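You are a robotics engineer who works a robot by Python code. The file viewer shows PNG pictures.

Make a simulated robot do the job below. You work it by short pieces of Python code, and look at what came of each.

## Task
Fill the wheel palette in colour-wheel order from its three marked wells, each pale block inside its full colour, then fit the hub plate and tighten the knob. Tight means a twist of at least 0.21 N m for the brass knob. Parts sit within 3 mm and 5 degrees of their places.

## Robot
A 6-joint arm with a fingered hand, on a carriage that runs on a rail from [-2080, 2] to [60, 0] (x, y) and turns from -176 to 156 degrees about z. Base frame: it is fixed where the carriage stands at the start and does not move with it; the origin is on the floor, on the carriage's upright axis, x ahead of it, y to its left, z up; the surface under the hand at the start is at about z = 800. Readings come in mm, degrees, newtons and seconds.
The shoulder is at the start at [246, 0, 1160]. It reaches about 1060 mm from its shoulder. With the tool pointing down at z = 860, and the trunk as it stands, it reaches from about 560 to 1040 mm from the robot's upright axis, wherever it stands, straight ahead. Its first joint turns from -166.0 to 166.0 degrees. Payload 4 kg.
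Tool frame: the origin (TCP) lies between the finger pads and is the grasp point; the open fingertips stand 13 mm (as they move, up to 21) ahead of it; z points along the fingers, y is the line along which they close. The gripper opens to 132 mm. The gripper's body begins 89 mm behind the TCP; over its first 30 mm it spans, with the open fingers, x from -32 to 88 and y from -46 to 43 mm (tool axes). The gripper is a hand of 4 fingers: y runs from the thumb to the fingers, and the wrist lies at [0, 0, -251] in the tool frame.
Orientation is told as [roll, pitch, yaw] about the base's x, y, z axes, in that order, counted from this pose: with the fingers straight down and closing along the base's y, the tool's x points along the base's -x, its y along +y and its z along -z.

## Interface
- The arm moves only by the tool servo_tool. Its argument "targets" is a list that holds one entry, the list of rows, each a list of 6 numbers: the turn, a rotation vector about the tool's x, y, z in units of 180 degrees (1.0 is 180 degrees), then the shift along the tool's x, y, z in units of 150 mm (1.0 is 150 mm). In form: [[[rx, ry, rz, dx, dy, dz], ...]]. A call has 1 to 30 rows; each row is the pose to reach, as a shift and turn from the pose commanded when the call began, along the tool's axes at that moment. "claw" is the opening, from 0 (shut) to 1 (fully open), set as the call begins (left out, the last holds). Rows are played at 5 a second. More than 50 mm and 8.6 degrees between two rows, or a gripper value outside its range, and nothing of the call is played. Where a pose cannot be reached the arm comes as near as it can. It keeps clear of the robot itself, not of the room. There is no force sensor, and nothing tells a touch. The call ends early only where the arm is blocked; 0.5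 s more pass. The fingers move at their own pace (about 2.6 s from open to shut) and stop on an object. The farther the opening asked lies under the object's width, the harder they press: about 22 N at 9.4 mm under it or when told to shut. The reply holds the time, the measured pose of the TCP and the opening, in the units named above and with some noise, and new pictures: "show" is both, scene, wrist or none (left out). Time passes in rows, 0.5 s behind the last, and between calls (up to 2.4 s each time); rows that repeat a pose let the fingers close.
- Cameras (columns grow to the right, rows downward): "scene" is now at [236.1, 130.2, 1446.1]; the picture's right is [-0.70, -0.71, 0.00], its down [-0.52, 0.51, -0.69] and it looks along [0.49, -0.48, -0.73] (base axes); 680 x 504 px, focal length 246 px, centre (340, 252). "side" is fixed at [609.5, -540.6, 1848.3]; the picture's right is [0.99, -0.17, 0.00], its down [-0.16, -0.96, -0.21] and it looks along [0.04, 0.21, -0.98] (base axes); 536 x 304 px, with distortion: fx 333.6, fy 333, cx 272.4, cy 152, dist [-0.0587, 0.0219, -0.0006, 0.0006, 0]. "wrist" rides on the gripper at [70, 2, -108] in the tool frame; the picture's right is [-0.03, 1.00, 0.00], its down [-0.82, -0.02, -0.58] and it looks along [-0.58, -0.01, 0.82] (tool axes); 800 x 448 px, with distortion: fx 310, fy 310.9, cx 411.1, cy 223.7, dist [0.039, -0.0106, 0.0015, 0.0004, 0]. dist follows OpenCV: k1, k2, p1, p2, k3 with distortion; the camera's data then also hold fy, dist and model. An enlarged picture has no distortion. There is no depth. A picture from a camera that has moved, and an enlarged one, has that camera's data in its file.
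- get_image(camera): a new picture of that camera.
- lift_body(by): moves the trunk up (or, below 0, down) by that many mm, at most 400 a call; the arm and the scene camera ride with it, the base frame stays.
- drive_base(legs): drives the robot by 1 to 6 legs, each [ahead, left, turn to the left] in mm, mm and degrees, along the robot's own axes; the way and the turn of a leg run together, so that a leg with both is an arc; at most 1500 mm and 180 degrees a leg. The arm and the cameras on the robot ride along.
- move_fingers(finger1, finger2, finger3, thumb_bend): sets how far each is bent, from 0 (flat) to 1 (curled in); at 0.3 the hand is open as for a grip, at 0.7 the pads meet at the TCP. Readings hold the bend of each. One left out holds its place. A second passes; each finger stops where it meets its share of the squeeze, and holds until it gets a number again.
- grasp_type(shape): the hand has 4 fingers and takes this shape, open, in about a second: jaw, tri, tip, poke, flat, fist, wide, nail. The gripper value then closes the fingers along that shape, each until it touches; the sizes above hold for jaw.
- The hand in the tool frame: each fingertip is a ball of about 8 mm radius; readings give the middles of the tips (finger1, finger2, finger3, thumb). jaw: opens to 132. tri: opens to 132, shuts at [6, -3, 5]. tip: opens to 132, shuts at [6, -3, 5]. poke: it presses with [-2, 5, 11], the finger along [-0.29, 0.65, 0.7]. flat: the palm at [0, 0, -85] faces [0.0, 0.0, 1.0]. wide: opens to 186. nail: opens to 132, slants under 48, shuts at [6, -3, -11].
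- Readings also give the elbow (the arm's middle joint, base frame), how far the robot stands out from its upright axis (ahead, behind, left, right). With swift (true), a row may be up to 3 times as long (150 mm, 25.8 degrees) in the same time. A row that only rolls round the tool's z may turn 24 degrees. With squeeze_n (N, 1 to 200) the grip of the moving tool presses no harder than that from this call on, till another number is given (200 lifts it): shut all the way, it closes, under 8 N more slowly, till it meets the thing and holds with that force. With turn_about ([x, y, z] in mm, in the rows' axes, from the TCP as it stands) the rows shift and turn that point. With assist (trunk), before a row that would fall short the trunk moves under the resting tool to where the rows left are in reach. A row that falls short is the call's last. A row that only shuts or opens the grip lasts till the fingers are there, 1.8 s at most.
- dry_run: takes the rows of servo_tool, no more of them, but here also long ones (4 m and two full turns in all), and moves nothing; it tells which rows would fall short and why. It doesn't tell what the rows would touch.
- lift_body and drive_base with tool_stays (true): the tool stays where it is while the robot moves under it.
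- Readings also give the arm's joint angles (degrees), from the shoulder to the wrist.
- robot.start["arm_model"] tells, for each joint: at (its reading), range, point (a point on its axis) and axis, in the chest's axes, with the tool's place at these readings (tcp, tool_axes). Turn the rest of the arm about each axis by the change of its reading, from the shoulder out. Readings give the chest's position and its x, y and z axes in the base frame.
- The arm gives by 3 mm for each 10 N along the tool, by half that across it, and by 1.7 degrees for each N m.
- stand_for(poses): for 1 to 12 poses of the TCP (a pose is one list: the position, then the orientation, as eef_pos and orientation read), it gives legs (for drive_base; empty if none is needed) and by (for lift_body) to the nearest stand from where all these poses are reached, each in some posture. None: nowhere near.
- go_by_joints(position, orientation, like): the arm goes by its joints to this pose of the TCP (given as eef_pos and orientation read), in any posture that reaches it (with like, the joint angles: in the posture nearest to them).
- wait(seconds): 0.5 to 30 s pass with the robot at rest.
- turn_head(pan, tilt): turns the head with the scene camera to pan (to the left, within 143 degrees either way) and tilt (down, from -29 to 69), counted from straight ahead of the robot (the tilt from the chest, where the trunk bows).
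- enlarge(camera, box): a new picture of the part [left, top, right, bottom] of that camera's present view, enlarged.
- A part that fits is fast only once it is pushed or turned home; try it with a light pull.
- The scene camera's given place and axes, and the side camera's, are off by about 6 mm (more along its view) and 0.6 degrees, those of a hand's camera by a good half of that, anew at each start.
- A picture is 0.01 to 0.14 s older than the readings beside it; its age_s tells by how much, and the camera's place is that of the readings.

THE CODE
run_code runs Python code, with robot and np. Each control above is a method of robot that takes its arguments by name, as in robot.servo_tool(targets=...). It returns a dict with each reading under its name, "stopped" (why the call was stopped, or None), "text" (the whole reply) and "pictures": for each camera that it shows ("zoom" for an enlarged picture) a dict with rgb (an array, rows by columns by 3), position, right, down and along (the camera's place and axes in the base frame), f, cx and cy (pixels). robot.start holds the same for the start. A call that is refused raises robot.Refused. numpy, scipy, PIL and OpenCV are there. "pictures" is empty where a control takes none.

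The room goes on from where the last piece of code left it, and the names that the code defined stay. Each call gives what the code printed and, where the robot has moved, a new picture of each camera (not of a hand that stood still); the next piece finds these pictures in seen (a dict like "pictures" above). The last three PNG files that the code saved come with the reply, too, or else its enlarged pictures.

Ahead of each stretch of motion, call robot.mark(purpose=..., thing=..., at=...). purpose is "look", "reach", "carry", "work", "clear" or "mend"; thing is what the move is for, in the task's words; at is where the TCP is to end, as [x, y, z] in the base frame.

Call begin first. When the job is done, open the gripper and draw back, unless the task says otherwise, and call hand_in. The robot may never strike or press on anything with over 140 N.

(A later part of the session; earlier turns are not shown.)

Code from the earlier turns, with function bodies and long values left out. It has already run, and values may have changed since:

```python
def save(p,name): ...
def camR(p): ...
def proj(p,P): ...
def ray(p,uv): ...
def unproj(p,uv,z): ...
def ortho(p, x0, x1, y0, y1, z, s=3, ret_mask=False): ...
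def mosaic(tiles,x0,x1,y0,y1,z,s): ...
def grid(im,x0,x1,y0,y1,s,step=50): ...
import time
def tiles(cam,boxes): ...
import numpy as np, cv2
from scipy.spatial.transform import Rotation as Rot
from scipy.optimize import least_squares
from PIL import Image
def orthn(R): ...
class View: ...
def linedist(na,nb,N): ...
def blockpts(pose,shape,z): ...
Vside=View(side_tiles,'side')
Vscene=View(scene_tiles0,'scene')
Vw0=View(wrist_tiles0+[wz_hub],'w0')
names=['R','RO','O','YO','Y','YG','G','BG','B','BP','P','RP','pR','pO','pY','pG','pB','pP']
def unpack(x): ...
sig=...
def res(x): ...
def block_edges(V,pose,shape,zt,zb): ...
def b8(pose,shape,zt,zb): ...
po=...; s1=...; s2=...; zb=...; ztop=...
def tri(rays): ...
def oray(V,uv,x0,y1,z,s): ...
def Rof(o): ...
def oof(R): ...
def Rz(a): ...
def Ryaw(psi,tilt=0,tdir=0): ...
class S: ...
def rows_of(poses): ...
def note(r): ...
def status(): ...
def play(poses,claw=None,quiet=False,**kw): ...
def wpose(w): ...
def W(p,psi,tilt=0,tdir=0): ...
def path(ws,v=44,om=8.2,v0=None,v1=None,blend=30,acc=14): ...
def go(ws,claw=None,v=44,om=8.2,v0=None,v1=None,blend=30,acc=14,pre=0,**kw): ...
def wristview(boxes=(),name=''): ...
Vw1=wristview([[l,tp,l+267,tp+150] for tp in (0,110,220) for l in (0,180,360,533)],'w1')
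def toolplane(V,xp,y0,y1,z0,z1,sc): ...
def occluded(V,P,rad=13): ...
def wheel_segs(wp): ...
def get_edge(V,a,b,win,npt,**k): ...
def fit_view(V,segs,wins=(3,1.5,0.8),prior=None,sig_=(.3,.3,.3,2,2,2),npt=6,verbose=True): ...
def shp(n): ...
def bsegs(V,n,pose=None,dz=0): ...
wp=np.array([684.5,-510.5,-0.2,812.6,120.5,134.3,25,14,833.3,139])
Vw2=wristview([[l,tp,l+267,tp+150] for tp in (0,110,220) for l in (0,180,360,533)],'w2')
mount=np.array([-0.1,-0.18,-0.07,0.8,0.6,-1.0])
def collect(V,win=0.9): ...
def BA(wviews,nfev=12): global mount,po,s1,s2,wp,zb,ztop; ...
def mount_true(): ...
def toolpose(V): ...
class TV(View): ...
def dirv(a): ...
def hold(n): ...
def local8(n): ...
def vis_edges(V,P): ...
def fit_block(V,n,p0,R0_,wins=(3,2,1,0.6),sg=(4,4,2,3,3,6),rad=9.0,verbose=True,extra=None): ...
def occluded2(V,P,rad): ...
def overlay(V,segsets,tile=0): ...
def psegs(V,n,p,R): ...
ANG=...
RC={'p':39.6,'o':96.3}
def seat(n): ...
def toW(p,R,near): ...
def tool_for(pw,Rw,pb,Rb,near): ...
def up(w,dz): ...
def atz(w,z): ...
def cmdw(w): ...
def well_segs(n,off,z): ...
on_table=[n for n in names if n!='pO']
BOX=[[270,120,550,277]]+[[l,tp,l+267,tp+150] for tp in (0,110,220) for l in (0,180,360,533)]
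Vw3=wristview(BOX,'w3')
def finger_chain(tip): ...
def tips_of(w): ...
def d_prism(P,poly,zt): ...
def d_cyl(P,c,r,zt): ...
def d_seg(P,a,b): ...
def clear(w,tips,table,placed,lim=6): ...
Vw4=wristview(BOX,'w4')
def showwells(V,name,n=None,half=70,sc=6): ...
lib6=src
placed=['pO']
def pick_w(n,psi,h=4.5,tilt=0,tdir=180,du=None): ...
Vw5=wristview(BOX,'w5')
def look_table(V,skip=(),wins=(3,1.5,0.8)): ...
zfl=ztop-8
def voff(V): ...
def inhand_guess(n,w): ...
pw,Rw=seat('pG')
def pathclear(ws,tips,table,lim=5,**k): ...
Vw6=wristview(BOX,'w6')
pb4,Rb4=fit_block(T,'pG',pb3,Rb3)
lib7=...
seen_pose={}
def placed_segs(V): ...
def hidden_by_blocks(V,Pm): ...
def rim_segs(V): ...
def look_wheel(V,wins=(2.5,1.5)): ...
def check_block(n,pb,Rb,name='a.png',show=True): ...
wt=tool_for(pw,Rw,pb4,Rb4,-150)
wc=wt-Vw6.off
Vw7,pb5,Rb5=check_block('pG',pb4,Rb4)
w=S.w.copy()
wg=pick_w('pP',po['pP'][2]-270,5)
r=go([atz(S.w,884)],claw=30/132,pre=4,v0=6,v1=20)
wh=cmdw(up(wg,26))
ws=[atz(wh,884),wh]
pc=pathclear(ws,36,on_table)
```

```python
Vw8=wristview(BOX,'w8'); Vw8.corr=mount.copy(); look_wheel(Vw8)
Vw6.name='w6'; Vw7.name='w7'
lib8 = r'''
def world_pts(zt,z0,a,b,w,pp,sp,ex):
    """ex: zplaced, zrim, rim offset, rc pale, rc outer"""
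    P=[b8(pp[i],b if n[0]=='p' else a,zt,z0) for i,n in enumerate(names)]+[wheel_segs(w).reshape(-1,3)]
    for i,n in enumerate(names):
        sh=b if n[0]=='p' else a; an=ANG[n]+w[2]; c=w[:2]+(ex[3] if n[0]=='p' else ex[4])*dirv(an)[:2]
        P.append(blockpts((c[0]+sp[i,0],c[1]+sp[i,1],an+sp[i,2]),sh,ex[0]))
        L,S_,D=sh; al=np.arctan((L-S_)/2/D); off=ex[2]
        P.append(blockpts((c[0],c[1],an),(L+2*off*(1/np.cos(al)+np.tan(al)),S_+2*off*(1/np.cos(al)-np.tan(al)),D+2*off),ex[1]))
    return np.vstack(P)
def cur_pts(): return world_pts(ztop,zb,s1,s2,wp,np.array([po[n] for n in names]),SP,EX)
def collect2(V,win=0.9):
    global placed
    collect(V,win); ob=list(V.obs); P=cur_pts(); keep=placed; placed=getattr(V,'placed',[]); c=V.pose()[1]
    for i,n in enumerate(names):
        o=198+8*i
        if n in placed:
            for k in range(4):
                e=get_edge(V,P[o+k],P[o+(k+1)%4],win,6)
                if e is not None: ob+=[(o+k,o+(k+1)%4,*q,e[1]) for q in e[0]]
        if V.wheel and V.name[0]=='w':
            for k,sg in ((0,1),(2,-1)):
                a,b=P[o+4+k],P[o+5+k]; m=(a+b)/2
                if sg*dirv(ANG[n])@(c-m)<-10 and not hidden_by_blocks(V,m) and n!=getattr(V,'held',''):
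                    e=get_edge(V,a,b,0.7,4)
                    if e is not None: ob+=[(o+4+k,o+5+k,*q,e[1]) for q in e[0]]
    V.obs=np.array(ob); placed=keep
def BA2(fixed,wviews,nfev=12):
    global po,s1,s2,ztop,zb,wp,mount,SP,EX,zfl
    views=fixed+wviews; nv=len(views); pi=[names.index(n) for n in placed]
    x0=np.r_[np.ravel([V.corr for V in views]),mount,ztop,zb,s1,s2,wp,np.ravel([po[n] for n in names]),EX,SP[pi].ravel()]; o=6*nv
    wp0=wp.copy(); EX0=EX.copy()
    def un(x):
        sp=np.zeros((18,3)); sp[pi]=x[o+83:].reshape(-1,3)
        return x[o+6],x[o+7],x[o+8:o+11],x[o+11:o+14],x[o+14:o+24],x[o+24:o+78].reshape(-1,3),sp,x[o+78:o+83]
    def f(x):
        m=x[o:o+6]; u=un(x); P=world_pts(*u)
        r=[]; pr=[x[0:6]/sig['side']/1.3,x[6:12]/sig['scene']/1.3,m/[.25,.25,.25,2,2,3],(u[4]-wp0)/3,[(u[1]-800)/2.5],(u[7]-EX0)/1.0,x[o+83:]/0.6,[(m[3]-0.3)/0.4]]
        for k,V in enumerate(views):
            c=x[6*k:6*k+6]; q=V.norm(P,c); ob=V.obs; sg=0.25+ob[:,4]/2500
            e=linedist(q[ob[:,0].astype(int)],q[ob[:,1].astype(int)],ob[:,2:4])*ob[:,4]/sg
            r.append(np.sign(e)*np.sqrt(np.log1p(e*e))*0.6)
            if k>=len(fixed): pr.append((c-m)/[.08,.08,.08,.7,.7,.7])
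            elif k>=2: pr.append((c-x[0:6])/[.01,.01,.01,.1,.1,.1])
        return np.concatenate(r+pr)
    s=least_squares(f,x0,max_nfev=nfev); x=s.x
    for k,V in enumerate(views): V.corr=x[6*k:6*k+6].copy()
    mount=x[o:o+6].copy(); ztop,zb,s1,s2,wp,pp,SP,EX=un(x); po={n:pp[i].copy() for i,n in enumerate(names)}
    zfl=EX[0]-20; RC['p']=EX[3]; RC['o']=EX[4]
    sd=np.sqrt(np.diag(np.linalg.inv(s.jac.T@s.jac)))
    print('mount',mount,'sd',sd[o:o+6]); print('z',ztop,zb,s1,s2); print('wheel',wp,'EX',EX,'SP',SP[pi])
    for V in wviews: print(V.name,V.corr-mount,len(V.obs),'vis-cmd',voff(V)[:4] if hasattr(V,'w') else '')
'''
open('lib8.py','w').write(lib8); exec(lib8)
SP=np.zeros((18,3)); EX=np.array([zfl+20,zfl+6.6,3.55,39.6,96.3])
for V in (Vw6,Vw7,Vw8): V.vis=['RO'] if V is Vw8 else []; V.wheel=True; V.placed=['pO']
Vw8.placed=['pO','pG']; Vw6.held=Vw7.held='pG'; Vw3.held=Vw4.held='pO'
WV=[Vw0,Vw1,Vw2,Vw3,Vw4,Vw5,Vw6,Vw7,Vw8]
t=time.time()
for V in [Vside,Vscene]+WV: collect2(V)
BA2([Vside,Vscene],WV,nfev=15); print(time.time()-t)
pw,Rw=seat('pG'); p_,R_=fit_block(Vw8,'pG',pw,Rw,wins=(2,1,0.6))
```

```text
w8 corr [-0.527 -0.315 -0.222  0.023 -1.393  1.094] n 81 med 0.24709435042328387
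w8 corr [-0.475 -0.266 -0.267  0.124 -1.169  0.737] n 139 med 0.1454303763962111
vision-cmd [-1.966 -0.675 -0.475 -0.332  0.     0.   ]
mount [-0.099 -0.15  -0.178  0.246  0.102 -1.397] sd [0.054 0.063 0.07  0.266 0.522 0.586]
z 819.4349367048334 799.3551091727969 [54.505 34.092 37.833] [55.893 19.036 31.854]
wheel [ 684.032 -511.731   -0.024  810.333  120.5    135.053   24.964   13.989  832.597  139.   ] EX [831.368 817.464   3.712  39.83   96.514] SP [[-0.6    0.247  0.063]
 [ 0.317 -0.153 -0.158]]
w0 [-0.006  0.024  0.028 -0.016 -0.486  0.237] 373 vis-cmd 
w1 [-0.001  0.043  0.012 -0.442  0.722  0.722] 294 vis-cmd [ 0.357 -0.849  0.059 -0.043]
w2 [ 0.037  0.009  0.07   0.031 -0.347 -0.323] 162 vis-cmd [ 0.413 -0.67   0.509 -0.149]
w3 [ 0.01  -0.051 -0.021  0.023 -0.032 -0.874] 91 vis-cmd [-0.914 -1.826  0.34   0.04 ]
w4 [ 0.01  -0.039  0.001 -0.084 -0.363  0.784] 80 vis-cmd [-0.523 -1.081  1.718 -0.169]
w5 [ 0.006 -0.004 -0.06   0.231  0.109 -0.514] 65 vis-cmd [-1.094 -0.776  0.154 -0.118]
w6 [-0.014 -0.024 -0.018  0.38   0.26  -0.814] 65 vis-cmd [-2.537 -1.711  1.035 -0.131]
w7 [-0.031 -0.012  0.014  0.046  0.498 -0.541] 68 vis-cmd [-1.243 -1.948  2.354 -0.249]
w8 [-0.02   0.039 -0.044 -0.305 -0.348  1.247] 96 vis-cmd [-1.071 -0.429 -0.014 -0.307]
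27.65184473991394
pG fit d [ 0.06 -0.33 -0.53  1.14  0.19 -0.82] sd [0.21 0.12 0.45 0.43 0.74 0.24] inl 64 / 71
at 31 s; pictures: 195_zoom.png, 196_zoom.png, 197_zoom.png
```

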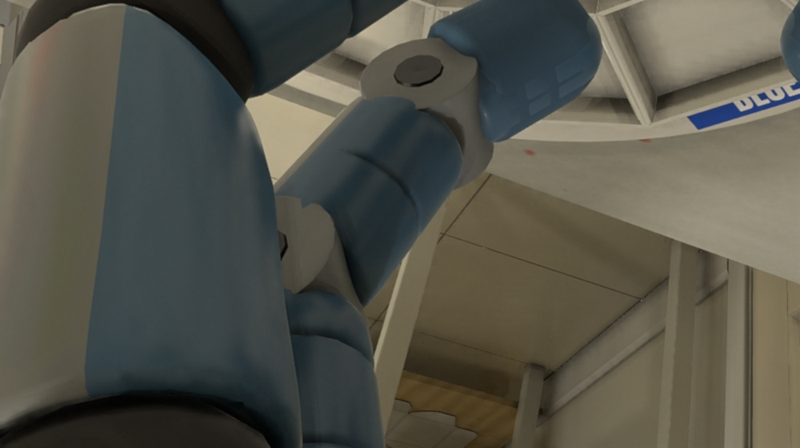

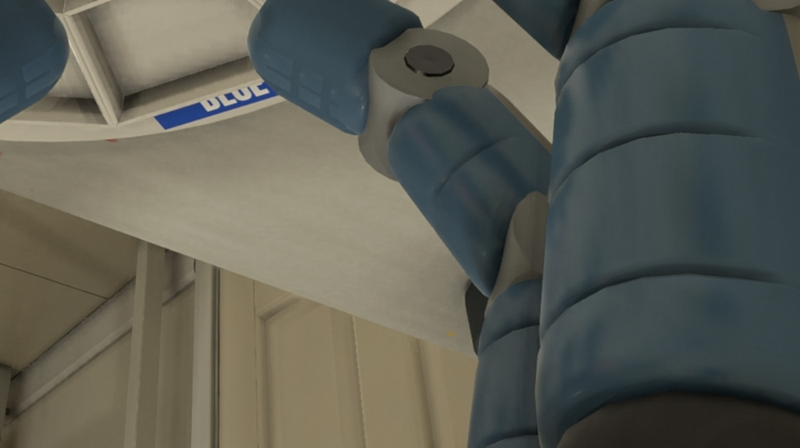

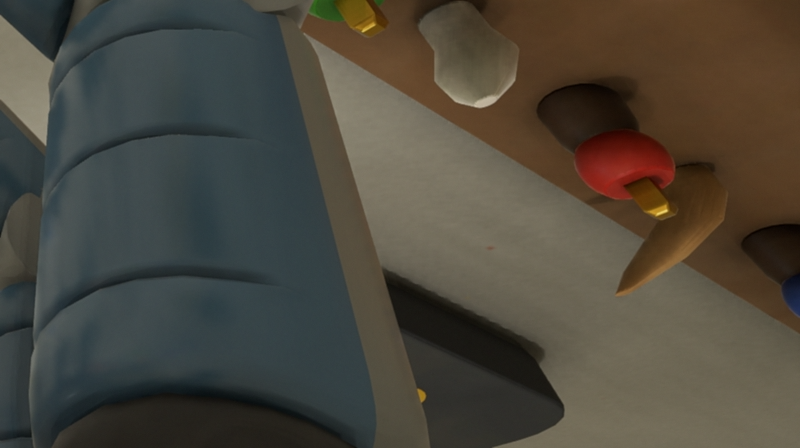

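```python
lib6=lib6.replace("""    out={}
    for n in table""","""    Nl=[]
    for c in map(finger_chain,tips):
        ax=(c[0]-c[1])/21.5; do=np.array([0,ax[2],-ax[1]])*np.sign(c[1][1])
        for lx in (-3,3):
            for f in (5,0,-6): Nl.append(c[0]+ax*f+do*5.5+[lx,0,0])
    rr=np.r_[np.full(len(P),8.),np.full(len(Nl),3.5)]; P=np.vstack([P,np.array(Nl)@R.T+p])
    out={}
    for n in table""")
import re
lib6=lib6.replace("out[n]=d_prism(P,blockpts(po[n],shp(n),0)[:,:2],ztop).min()-8","out[n]=(d_prism(P,blockpts(po[n],shp(n),0)[:,:2],ztop)-rr).min()")
lib6=lib6.replace("out['w'+n]=d_prism(P,blockpts((q[0],q[1],ANG[n]+wp[2]),shp(n),0)[:,:2],q[2]).min()-8","out['w'+n]=(d_prism(P,blockpts((q[0],q[1],ANG[n]+wp[2]),shp(n),0)[:,:2],q[2])-rr).min()")
lib6=lib6.replace("out['boss']=d_cyl(P,wp[:2],14,zfl+21).min()-8; out['stud']=d_cyl(P,wp[:2],4,zfl+49.5).min()-8","out['boss']=(d_cyl(P,wp[:2],14,zfl+21)-rr).min(); out['stud']=(d_cyl(P,wp[:2],4,zfl+49.5)-rr).min()")
lib6=lib6.replace("min(d_seg(P,a,b).min() for n in names for a,b in well_segs(n,3.3,zfl+6.6))-8","min((d_seg(P,a,b)-rr).min() for n in names for a,b in well_segs(n,3.3,zfl+6.1))")
lib6=lib6.replace("out['table']=P[:,2].min()-8-zb","out['table']=(P[:,2]-rr).min()-zb").replace("WALL=938","WALL=935")
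open('lib6.py','w').write(lib6); exec(lib6)
lib7=lib7.replace("well_segs(n,3.55,zfl+6.6)","well_segs(n,EX[2],EX[1])"); exec(lib7)
def hover_look(n):
    V=wristview(BOX,'h'); V.corr=mount.copy(); segs=look_table(V); V.off=voff(V)
    Image.fromarray(overlay(V,[(segs,(0,255,255))],-1)).save('a.png'); return V
bias=np.array([-0.9,-1.1,0.4])
wg=pick_w('pP',po['pP'][2]-270,4.3,3.5); print(wg,clear(wg,36,on_table,placed))
wh=cmdw(up(wg,24)); ws=[atz(wh,884),wh]; pc=pathclear(ws,36,on_table); print(pc)
assert min(pc.values(),default=9)>2
r=go(ws,claw=36/132,v0=20)
Vh=hover_look('pP')
```

```text
[ 845.705 -311.849  820.126 -166.213   -0.      -3.5  ] {'pP': 2.8, 'table': 3.3, 'wallbody': 5.3}
{}
t 33.6 pos [846.6, -313.1, 844.3] ori [0.7, 3.2, -166.3] | meas-cmd [-0.  -2.4  0.6] [ 0.08  0.23 -0.1 ] w 35.7 J [28.0, 58.6, 0.0, 79.2, 2.4, 39.3, 46.5]  
h corr [-0.203  0.051 -0.28   0.756  0.205 -3.646] n 201 med 0.1102118481970074
vision-cmd [ 0.473 -2.95   1.395  0.041 -0.222  0.254]
at 34 s; pictures: scene, wrist, side, a.png
```

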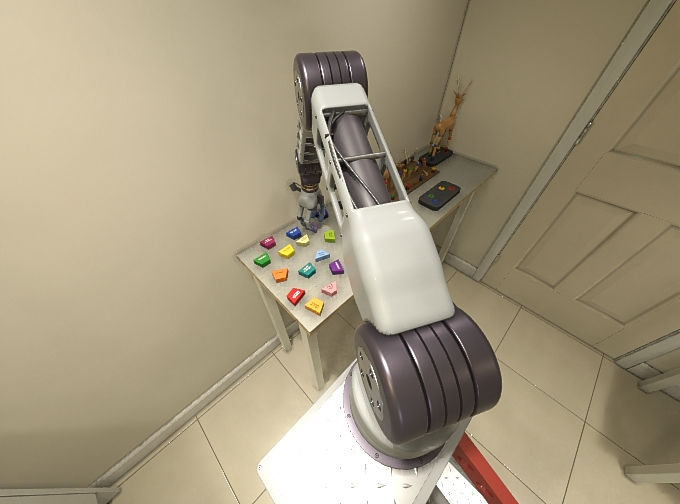

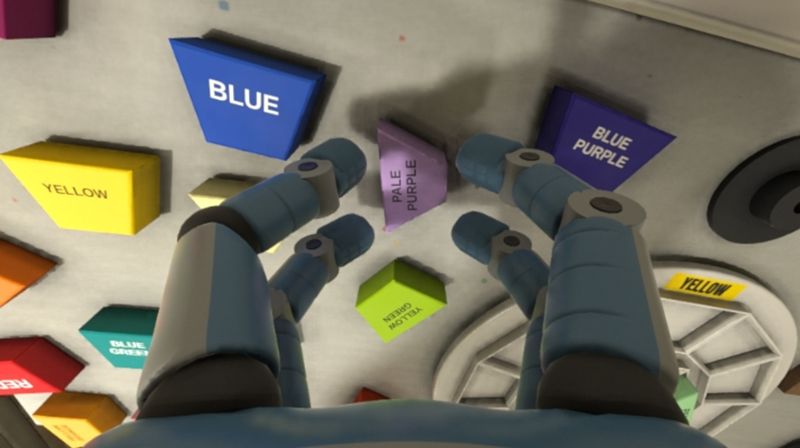

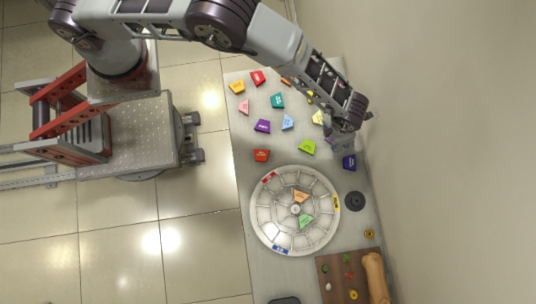

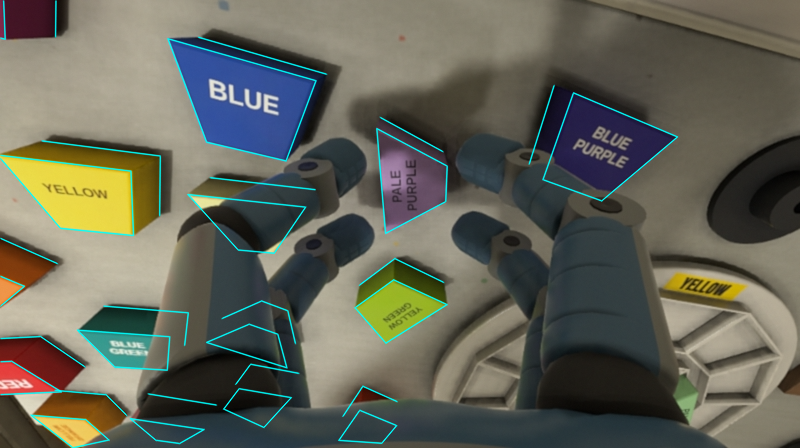

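```python
def inhand(V,n,pb,Rb,name='b.png',wins=(5,3.5,2,1,0.6)):
    T=TV(V); pb_,Rb_=fit_block(T,n,pb,Rb,wins=wins); print('in hand',pb_); print(((np.array(S.r['fingertips'])-pb_)@Rb_).round(1).tolist())
    Image.fromarray(overlay(T,[(psegs(T,n,pb_,Rb_),(255,0,255))],[i for i,t in enumerate(T.tiles) if abs(t['f']-886)<15][0])).save(name)
    return pb_,Rb_
def grab(n,wg,off,width,dz=14):
    go([up(wg-off,dz),wg-off],v=16,v0=8,v1=4,blend=8)
    r=play([wpose(S.w)],claw=width/132,squeeze_n=8); print(r['fingertips'])
    on_table.remove(n)
def carry(n,wt,hz=22,zc=882,first=None):
    robot.mark(purpose='carry',thing=NAME[n]+' block',at=wt[:3].round(1).tolist())
    ws=[atz(S.w,zc) if first is None else first,atz(cmdw(wt),zc),up(cmdw(wt),hz)]
    pc=pathclear(ws,np.array(S.r['fingertips']),on_table,blend=22); print(pc)
    assert min(pc.values(),default=9)>1.0
    r=go(ws,blend=22,v0=6); print(r['fingertips'])
    V=wristview(BOX,'w'); V.corr=mount.copy(); look_wheel(V); showwells(V,'a.png',n,90,5); return V
NAME={'R':'red','RO':'red-orange','O':'orange','YO':'yellow-orange','Y':'yellow','YG':'yellow-green','G':'green','BG':'blue-green','B':'blue','BP':'blue-purple','P':'purple','RP':'red-purple','pR':'pale red','pO':'pale orange','pY':'pale yellow','pG':'pale green','pB':'pale blue','pP':'pale purple'}
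n='pP'
grab(n,wg,Vh.off,17)
pb,Rb=inhand_guess(n,wg); print(pb)
Vg=wristview([[270,120,550,277]],'g'); pb,Rb=inhand(Vg,n,pb,Rb,'c.png')
pw,Rw=seat(n); wt=tool_for(pw,Rw,pb,Rb,-90); print(wt)
Vc=carry(n,wt)
pb,Rb=inhand(Vc,n,pb,Rb)
wt=tool_for(pw,Rw,pb,Rb,-90); print(wt)
for dz in (1,2,3,4): print(dz,clear(up(wt,dz),np.array(S.r['fingertips']),on_table,placed),clear(up(wt,dz),30,on_table,placed))
```

```text
t 34.5 pos [846.7, -309.8, 817.8] ori [0.7, 3.2, -166.3] | meas-cmd [ 1.5 -0.9 -0.9] [ 0.08  0.23 -0.06] w 35.7 J [27.9, 60.9, 0.0, 79.0, 2.5, 37.2, 46.6]  
t 35.9 pos [846.7, -309.9, 817.9] ori [0.7, 3.2, -166.3] | meas-cmd [ 1.5 -1.  -0.8] [ 0.08  0.23 -0.06] w 21.8 J [27.9, 60.9, 0.0, 79.0, 2.5, 37.2, 46.5]  
[[18.6, 16.4, 4.3], [-17.8, 15.9, 4.1], [-18.1, -17.3, 3.9], [17.6, -15.8, 3.5]]
[0.254 3.362 0.756]
pP fit d [-0.49  1.34 -2.75 -0.94  3.89  1.23] sd [0.25 0.09 0.4  0.97 0.53 0.37] inl 50 / 52
in hand [-0.239  4.706 -1.989]
[[-11.3, -19.0, -6.5], [-11.6, 17.4, -6.0], [21.6, 18.4, -5.7], [20.9, -17.3, -5.6]]
[ 639.49  -511.591  829.383  -88.797   -0.497    0.063]
{}
t 39.3 pos [641.5, -510.9, 850.0] ori [-0.4, -0.5, -88.9] | meas-cmd [ 1.1 -0.4 -1. ] [-0.01  0.33 -0.11] w 20.1 J [52.1, 55.7, 0.0, 84.5, -0.8, 39.6, -52.6]  
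[[17.6, 15.8, 5.4], [-16.7, 15.5, 5.4], [-18.1, -17.3, 3.9], [18.4, -16.3, 4.8]]
w corr [-0.083 -0.262 -0.189  0.78   1.354 -2.137] n 51 med 0.07316780295755876
w corr [-0.141 -0.171 -0.215  0.706  1.285 -1.962] n 132 med 0.10671751494662576
vision-cmd [ 0.764 -1.126  0.566 -0.041  0.     0.   ]
pP fit d [ 0.79  0.62  0.35  2.79 -2.92 -0.09] sd [0.26 0.07 0.47 1.02 0.71 0.27] inl 52 / 58
in hand [ 0.554  5.329 -1.64 ]
[[-10.4, -17.5, -5.8], [-10.8, 16.7, -7.3], [22.0, 18.8, -7.4], [21.7, -17.7, -6.7]]
[ 638.967 -512.295  829.456  -88.882    2.483   -2.662]
1 {'boss': 2.4, 'stud': 5.3, 'rim': -1.5} {'boss': 0.7, 'stud': 5.2, 'rim': -1.4}
2 {'boss': 3.0, 'stud': 5.5, 'rim': -1.2} {'boss': 1.1, 'stud': 5.2, 'rim': -0.8}
3 {'boss': 3.6, 'stud': 5.7, 'rim': -0.6} {'boss': 1.6, 'stud': 5.3, 'rim': 0.0}
4 {'boss': 4.2, 'stud': 5.8, 'rim': 0.2} {'boss': 2.0, 'stud': 5.5, 'rim': 0.9}
at 39 s; pictures: scene, wrist, side, c.png, a.png, b.png
```

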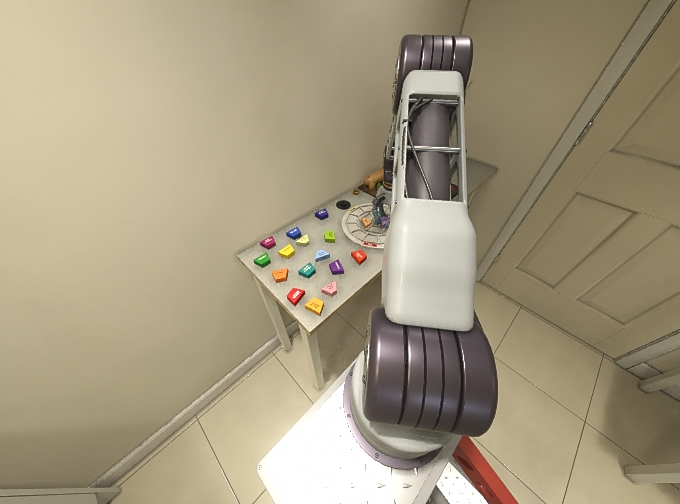

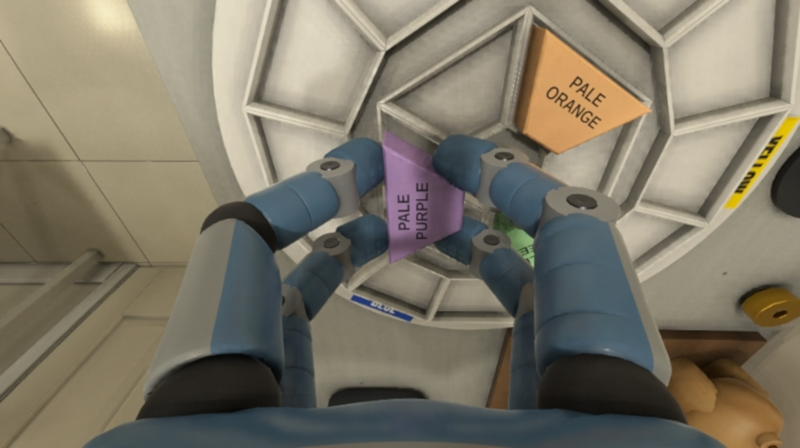

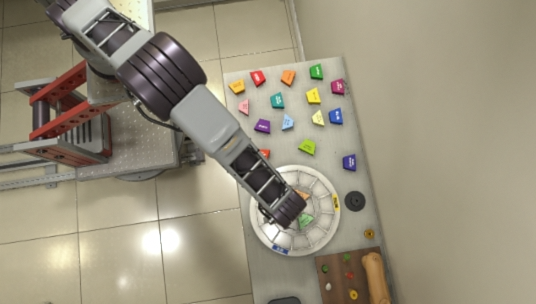

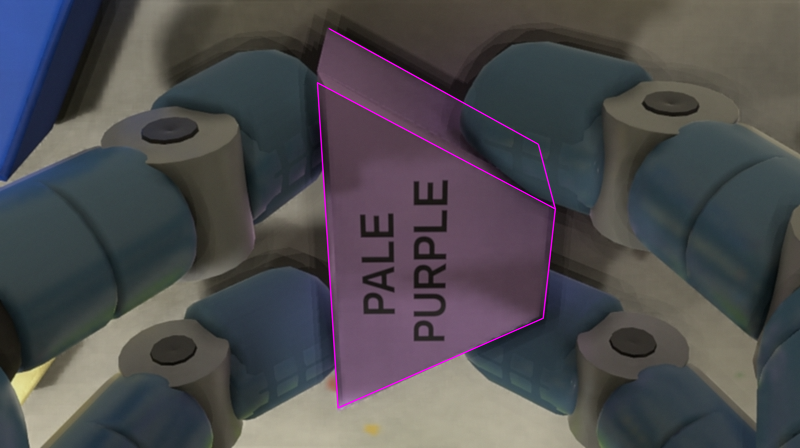

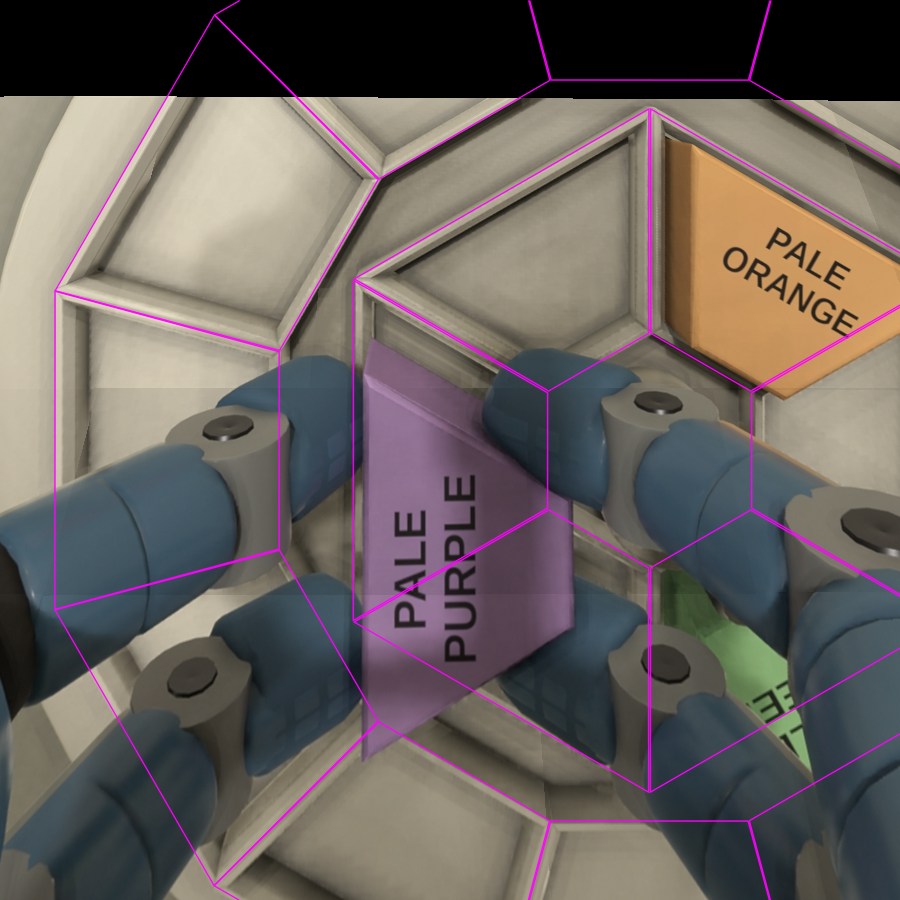

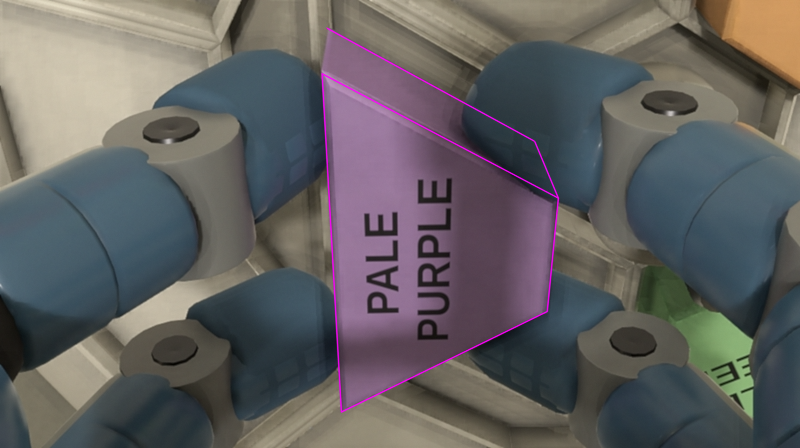

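```python
lib9 = r'''
def inset(sh,b):
    L,S_,D=sh; al=np.arctan((L-S_)/2/D); return (L-2*b*(1/np.cos(al)+np.tan(al)),S_-2*b*(1/np.cos(al)-np.tan(al)),D-2*b)
BEV=1.0
def local16(n,g=0.0,H=20.0):
    sh=inset(shp(n),-g); z0=0.4
    return np.r_[blockpts((0,0,0),sh,z0-BEV),blockpts((0,0,0),sh,z0-H+BEV*0.4),blockpts((0,0,0),inset(sh,BEV),z0)]
def bev_edges(V,P):
    c=V.pose()[1]; cen=P.mean(0); E=[]; zz=P[0]-P[4]; zz/=np.linalg.norm(zz)
    for i in range(4):
        j=(i+1)%4; nr=np.cross(P[j]-P[i],zz); nr/=np.linalg.norm(nr); m=(P[i]+P[j])/2
        if nr@(m-cen)<0: nr=-nr
        v=(c-m)/np.linalg.norm(c-m)
        if nr@v>0.04:
            E.append((i,j,8+i,8+j))
            if nr@v>0.12: E.append((4+i,4+j,4+i,4+j))
        elif (nr+zz)@v>0: E.append((i,j,i,j))
        else: E.append((8+i,8+j,8+i,8+j))
    return E
def fit_block(V,n,p0,R0_,wins=(3,2,1.2,0.9),sg=(4,4,2,2,2,6),rad=9.0,verbose=True,g=0.1):
    Lp=local16(n,g); x=np.zeros(6)
    pts=lambda x: Lp@(Rot.from_rotvec(np.radians(x[3:])).as_matrix()@R0_).T+p0+x[:3]
    for win in wins:
        win=max(win,0.8); P=pts(x); I=[];N=[];D=[]
        for e in bev_edges(V,P):
            a=(P[e[0]]+P[e[2]])/2; b=(P[e[1]]+P[e[3]])/2
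            t,Nn,dep=V.edge(a,b,win=win+(0.5 if e[0]!=e[2] else 0),npt=int(max(4,np.linalg.norm(a-b)/2.5)),margin=0.1,thr=4)
            if len(t)==0: continue
            m=~occluded2(V,a+(b-a)*t[:,None],rad)
            for q in Nn[m]: I.append(e);N.append(q);D.append(dep)
        I,N,D=map(np.array,(I,N,D)); s0=0.15*win+0.05
        def err(x):
            q=V.norm(pts(x)); e1=linedist(q[I[:,0]],q[I[:,1]],N)*D; e2=linedist(q[I[:,2]],q[I[:,3]],N)*D
            return np.where(np.abs(e1)<np.abs(e2),e1,e2)
        def f(x):
            e=err(x)/s0*np.where(I[:,0]!=I[:,2],0.5,1); return np.r_[np.sign(e)*np.sqrt(np.log1p(e*e))*0.7,x/sg]
        s=least_squares(f,x); x=s.x
    e=np.abs(err(x)); R=Rot.from_rotvec(np.radians(x[3:])).as_matrix()@R0_
    if verbose: print(n,'fit d',x.round(2),'sd',np.sqrt(np.diag(np.linalg.inv(s.jac.T@s.jac))).round(2),'inl',int((e<0.2).sum()),'/',len(e))
    return p0+x[:3],R
def psegs(V,n,p,R):
    P=local16(n,0.1)@R.T+p; E=bev_edges(V,P); return [(P[e[0]],P[e[1]]) for e in E]+[(P[e[2]],P[e[3]]) for e in E if e[0]!=e[2]]
'''
open('lib9.py','w').write(lib9); exec(lib9)
print('tests on blocks lying flat')
for V,m in ((Vh,'B'),(Vh,'pP'),(Vh,'BP'),(Vh,'Y'),(Vw2,'pO'),(Vw5,'pG'),(Vw1,'RO')): fit_block(V,m,np.r_[po[m][:2],ztop],Rz(po[m][2]),sg=(4,4,4,5,5,6))
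fit_block(Vc,'pO',*seat('pO'),sg=(4,4,4,5,5,6))
pb0,Rb0=inhand_guess(n,wg); pb0[1]+=1.5
for V in (Vg,Vc):
    pb,Rb=inhand(V,n,pb0,Rb0)
wt=tool_for(pw,Rw,pb,Rb,-90); print(wt)
```

```text
tests on blocks lying flat
B fit d [-0.17  0.24  0.38 -1.26 -0.96 -0.11] sd [0.11 0.13 0.23 0.44 0.36 0.19] inl 97 / 99
pP fit d [ 0.15  0.    0.45 -2.19  0.04  0.43] sd [0.2  0.09 0.42 1.29 0.6  0.28] inl 68 / 71
BP fit d [-0.05  1.04  2.12  1.59 -1.02  0.11] sd [0.08 0.28 0.5  0.51 0.7  0.25] inl 52 / 59
Y fit d [ 0.71 -1.43  1.18  1.1  -1.05 -0.59] sd [0.19 0.25 0.31 0.3  0.35 0.23] inl 79 / 99
pO fit d [-0.11 -0.02  0.27 -0.39 -0.36  0.22] sd [0.13 0.27 0.71 1.47 1.34 0.29] inl 51 / 67
pG fit d [-0.07 -0.14  0.44 -0.48 -0.67 -0.21] sd [0.34 0.08 0.45 0.8  0.55 0.26] inl 60 / 71
RO fit d [-1.41  1.79  5.88 -0.19 -1.29  0.1 ] sd [0.09 0.17 0.89 1.54 1.24 0.25] inl 64 / 64
pO fit d [ 0.5  -0.24 -0.44 -1.26 -0.39 -0.22] sd [0.2  0.09 0.38 1.2  0.46 0.22] inl 63 / 71
pP fit d [ 0.39 -0.12 -3.02 -1.81  0.3   0.83] sd [0.26 0.1  0.41 1.01 0.75 0.38] inl 52 / 55
in hand [ 0.646  4.746 -2.268]
[[-10.7, -17.5, -6.9], [-10.9, 16.7, -8.8], [21.9, 18.7, -6.8], [21.4, -17.8, -5.8]]
pP fit d [ 0.14  0.47 -2.26  0.12  0.22  0.86] sd [0.28 0.1  0.49 1.09 0.87 0.34] inl 41 / 60
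in hand [ 0.389  5.336 -1.508]
[[-10.3, -17.7, -5.8], [-10.5, 16.5, -7.7], [22.3, 18.5, -6.8], [21.8, -18.0, -5.7]]
[ 638.898 -512.094  829.748  -89.166    3.182   -0.958]
at 39 s; pictures: b.png
```

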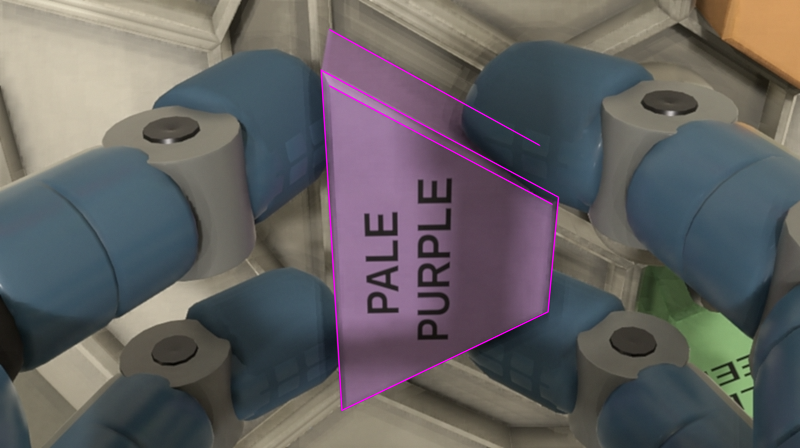

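```python
def lower(wt,off,dz,mid=None):
    wc=wt-off
    r=go([up(wc,dz+7) if mid is None else mid,up(wc,dz)],v=12,v0=6,v1=2.5,blend=5); print(r['fingertips'])
lower(wt,Vc.off,3.8)
Vk,pb,Rb=check_block(n,pb,Rb)
```

```text
t 40.3 pos [637.8, -511.3, 834.8] ori [1.2, 3.1, -89.3] | meas-cmd [-0.3 -0.3  1.8] [-0.06 -0.19 -0.21] w 21.6 J [53.6, 58.3, 0.0, 82.1, 4.2, 41.6, -57.4]  
[[17.6, 15.8, 5.4], [-17.9, 14.6, 3.8], [-18.1, -17.3, 3.9], [17.8, -15.8, 4.0]]
c corr [-0.056 -0.33  -0.107  0.464  0.82  -2.45 ] n 42 med 0.11155110273596525
c corr [-0.143 -0.239 -0.124  0.494  0.649 -2.262] n 111 med 0.08500774392427107
vision-cmd [ 0.47  -1.495  1.473 -0.256  0.     0.   ]
pP fit d [ 0.6   0.26 -0.8   0.65  0.42  0.07] sd [0.31 0.12 0.57 1.19 0.89 0.4 ] inl 40 / 52
block-seat [ 0.058 -0.177  5.552] [-0.28  -0.581 -0.248]
at 40 s; pictures: scene, wrist, side, a.png
```

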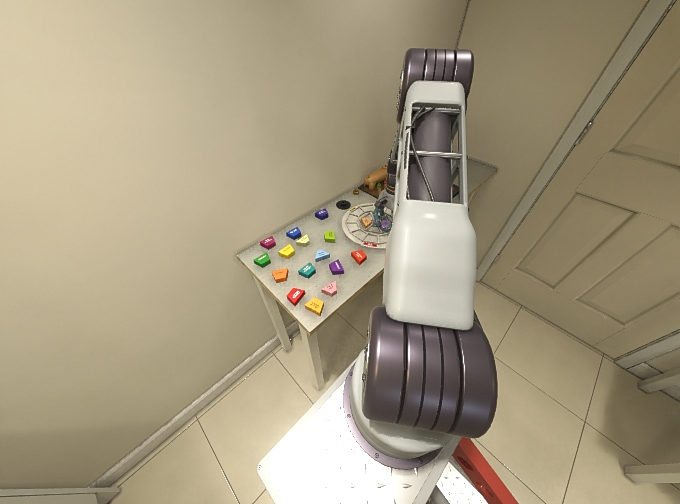

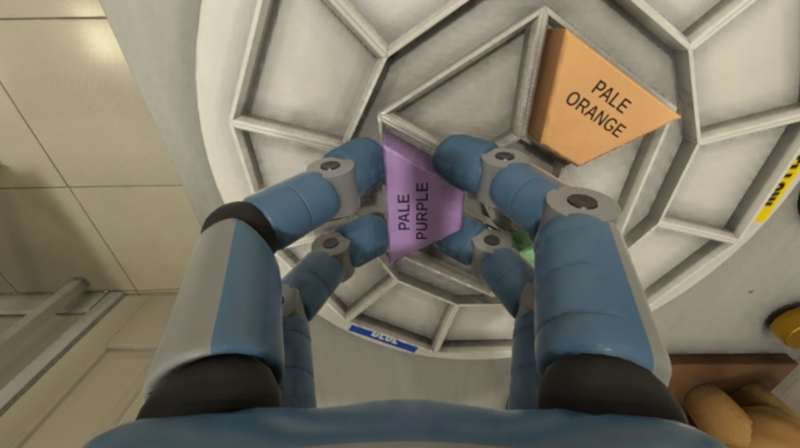

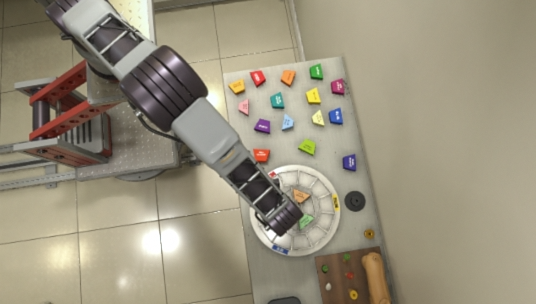

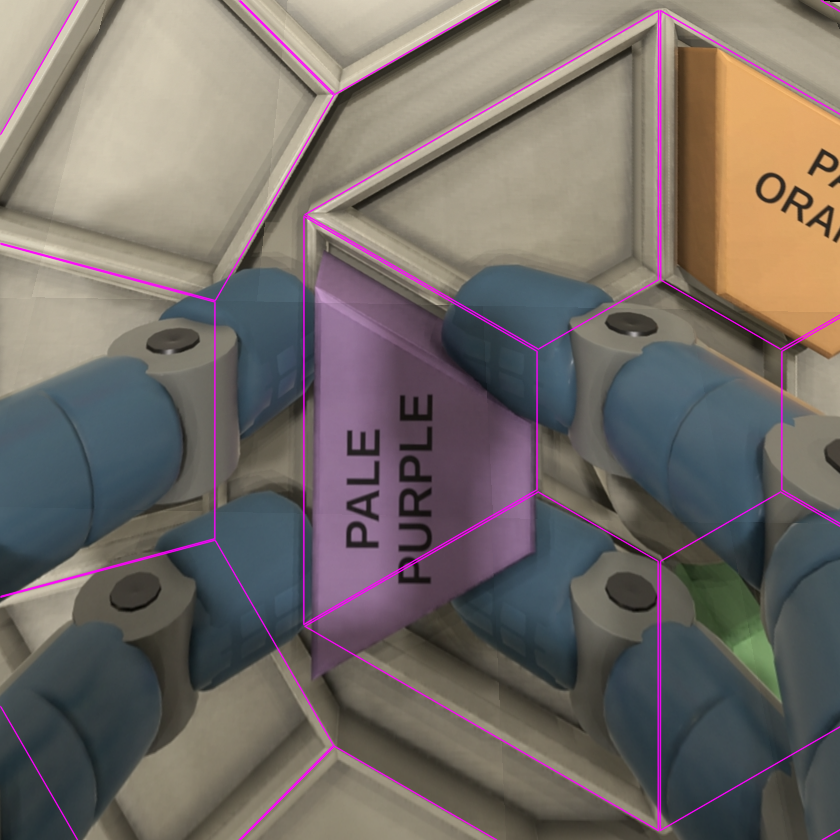

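```python
def release_to(n,n2,wg,open1,open2,hz=24,zc=884,via=None,hover=None):
    robot.mark(purpose='clear',thing=NAME[n]+' block',at=atz(S.w,zc)[:3].round(1).tolist())
    placed.append(n)
    go([atz(S.w,zc)],claw=open1/132,pre=4,v0=6,v1=20)
    robot.mark(purpose='reach',thing=NAME.get(n2,n2)+(' block' if n2 in NAME else ''),at=wg[:3].round(1).tolist())
    wh=cmdw(up(wg,hz)) if hover is None else hover; ws=([] if via is None else [via])+[atz(wh,zc),wh]; pc=pathclear(ws,open2,on_table); print('path',pc)
    assert min(pc.values(),default=9)>1.5
    go(ws,claw=open2/132,v0=20,v1=4)
    return hover_look(n2)
for du in (3.3,2.3,1.5):
    wg=pick_w('pY',po['pY'][2]-90,3.5,du=du); print(du,[clear(wg,o,on_table,placed) for o in (33,36)])
wg=pick_w('pY',po['pY'][2]-90,3.5,du=3.3)
Vh=release_to('pP','pY',wg,30,34)
def side_look(name='b.png'):
    V=View(tiles('side',[[l,tp,l+89,tp+50] for tp in (160,190,215) for l in (245,275)]),'side'); V.corr=Vside.corr.copy()
    c=wp[:2]; im=V.ortho(c[0]-145,c[0]+145,c[1]-145,c[1]+145,zfl+20,3.3); V.draw(im,placed_segs(V),c[0]-145,c[1]+145,zfl+20,3.3,(0,0,0)); Image.fromarray(im).save(name); return V
Vs_=side_look()
```

```text
3.3 [{'B': -1.7, 'pY': 2.0, 'table': 5.7}, {'B': -2.6, 'pY': 2.9, 'table': 5.7}]
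2.3 [{'B': -1.0, 'pY': 2.5, 'table': 5.7}, {'B': -1.9, 'pY': 3.5, 'table': 5.7}]
1.5 [{'B': -0.4, 'pY': 2.1, 'table': 5.7}, {'B': -1.3, 'pY': 3.6, 'table': 5.7}]
t 43.2 pos [637.9, -510.5, 885.0] ori [1.1, 3.3, -89.3] | meas-cmd [-0.2  0.5  1. ] [ 0.13 -0.09 -0.21] w 31.3 J [53.6, 53.4, 0.0, 83.0, 3.9, 45.6, -57.0]  
path {}
t 46.1 pos [810.4, -237.0, 845.1] ori [0.0, 0.0, -85.3] | meas-cmd [ 1.  -1.1  0.6] [ 0.   0.  -0.1] w 35.8 J [22.8, 53.3, 0.0, 91.8, 0.2, 34.9, -27.6]  
h corr [-0.014 -0.014 -0.201  0.894 -0.366 -2.548] n 170 med 0.12272797379299259
vision-cmd [ 0.687 -1.585  1.109  0.001  0.119 -0.257]
at 46 s; pictures: scene, wrist, side, a.png, b.png
```

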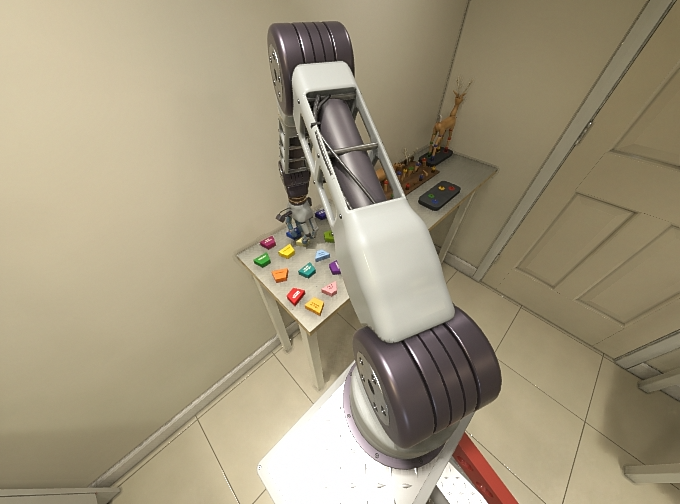

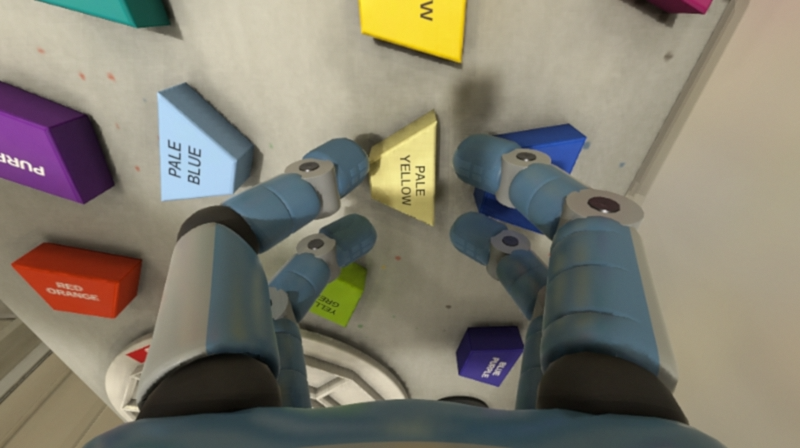

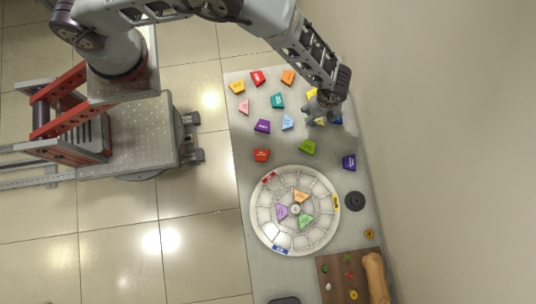

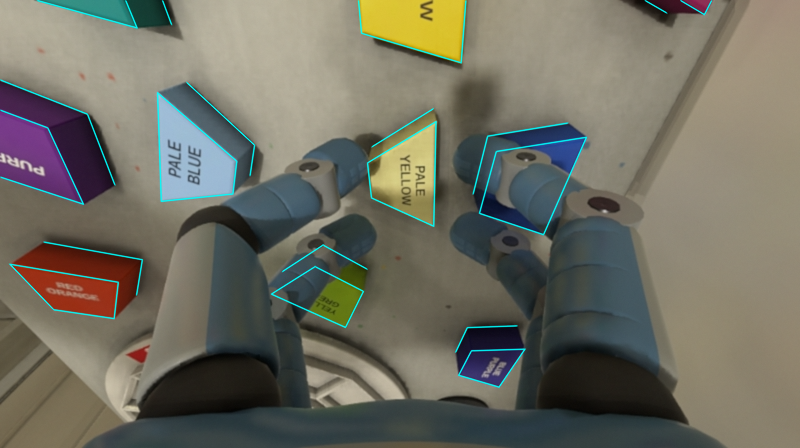

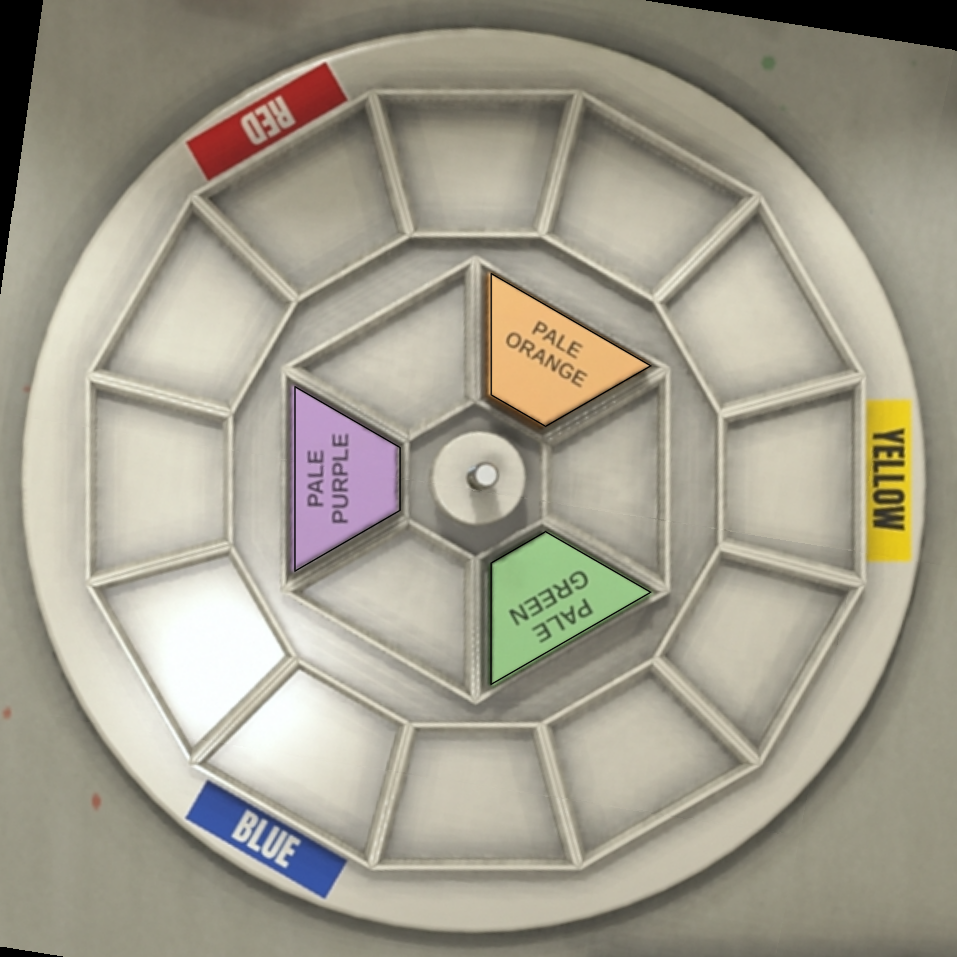

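```python
n='pY'
wg=pick_w(n,po[n][2]-90,3.2,du=1.6); print(clear(wg,31,on_table,placed))
off=Vh.off.copy(); off[2]=0.5
go([up(wg-off,14),wg-off],v=16,v0=8,v1=4,blend=8,claw=30.5/132)
r=play([wpose(S.w)],claw=17/132,squeeze_n=8); print(r['fingertips']); on_table.remove(n)
pb,Rb=inhand_guess(n,wg); pb[1]-=3.5; print(pb)
Vg=wristview([[270,120,550,277]],'g'); pb,Rb=inhand(Vg,n,pb,Rb,'c.png')
def tilted_seat(n,phi,zb_,dr=-0.2):
    pw,Rw=seat(n); D=shp(n)[2]; Rt=Rw@Rot.from_euler('y',phi,degrees=True).as_matrix()
    edge=pw+Rw@[D/2+dr,0,-20+zb_]
    return edge-Rt@[D/2,0,-20],Rt
def best_tilt(n,pb,Rb,near,op=28):
    for phi in (10,14,17,20,23):
        for zb_ in np.arange(1,12,0.5):
            w=tool_for(*tilted_seat(n,phi,zb_),pb,Rb,near); c=clear(w,np.array(S.r['fingertips']),on_table,placed)
            if min(c.values())>0.3: print(phi,zb_,c,'open',clear(w,op,on_table,placed)); break
best_tilt(n,pb,Rb,-90)
```

```text
{'B': 0.3, 'pY': 1.2, 'table': 6.0}
t 47.1 pos [807.9, -236.9, 820.9] ori [0.2, 0.0, -85.4] | meas-cmd [ 1.8 -1.3  0.2] [ 0.02 -0.2  -0.2 ] w 30.4 J [22.9, 55.5, 0.0, 91.9, 0.2, 32.4, -27.7]  
t 48.1 pos [807.9, -236.7, 820.5] ori [0.1, 0.0, -85.4] | meas-cmd [ 1.8 -1.1 -0.2] [ 0.01 -0.1  -0.2 ] w 20.8 J [22.9, 55.6, 0.0, 91.8, 0.2, 32.5, -27.7]  
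[[18.5, 16.2, 4.4], [-17.9, 15.3, 2.8], [-17.3, -15.5, 4.3], [18.9, -16.0, 4.2]]
[ 0.  -5.1  1.8]
pY fit d [ 0.33 -1.25 -2.07 -0.56 -1.67  0.38] sd [0.27 0.08 0.5  1.03 0.77 0.29] inl 53 / 56
in hand [ 0.331 -6.355 -0.269]
[[22.4, 18.5, -4.4], [21.7, -18.0, -3.8], [-9.1, -17.6, -5.0], [-9.8, 18.6, -3.8]]
10 11.5 {'wpO': 1.9, 'wpG': 0.4} open {'wpO': 2.4, 'wpG': 0.3}
14 9.5 {'wpO': 1.6, 'wpG': 0.4} open {'wpO': 2.6, 'wpG': 0.3, 'rim': 4.1}
17 8.0 {'wpO': 1.4, 'wpG': 0.4, 'rim': 5.7} open {'wpO': 2.7, 'wpG': 0.3, 'rim': 2.2}
20 6.5 {'wpO': 1.3, 'wpG': 0.5, 'rim': 4.3} open {'wpO': 2.8, 'wpG': 0.3, 'rim': 0.6}
23 4.5 {'wpO': 0.6, 'wpG': 0.6, 'rim': 2.7} open {'wpO': 2.3, 'wpG': -0.3, 'rim': -2.3}
at 48 s; pictures: scene, wrist, side, c.png
```

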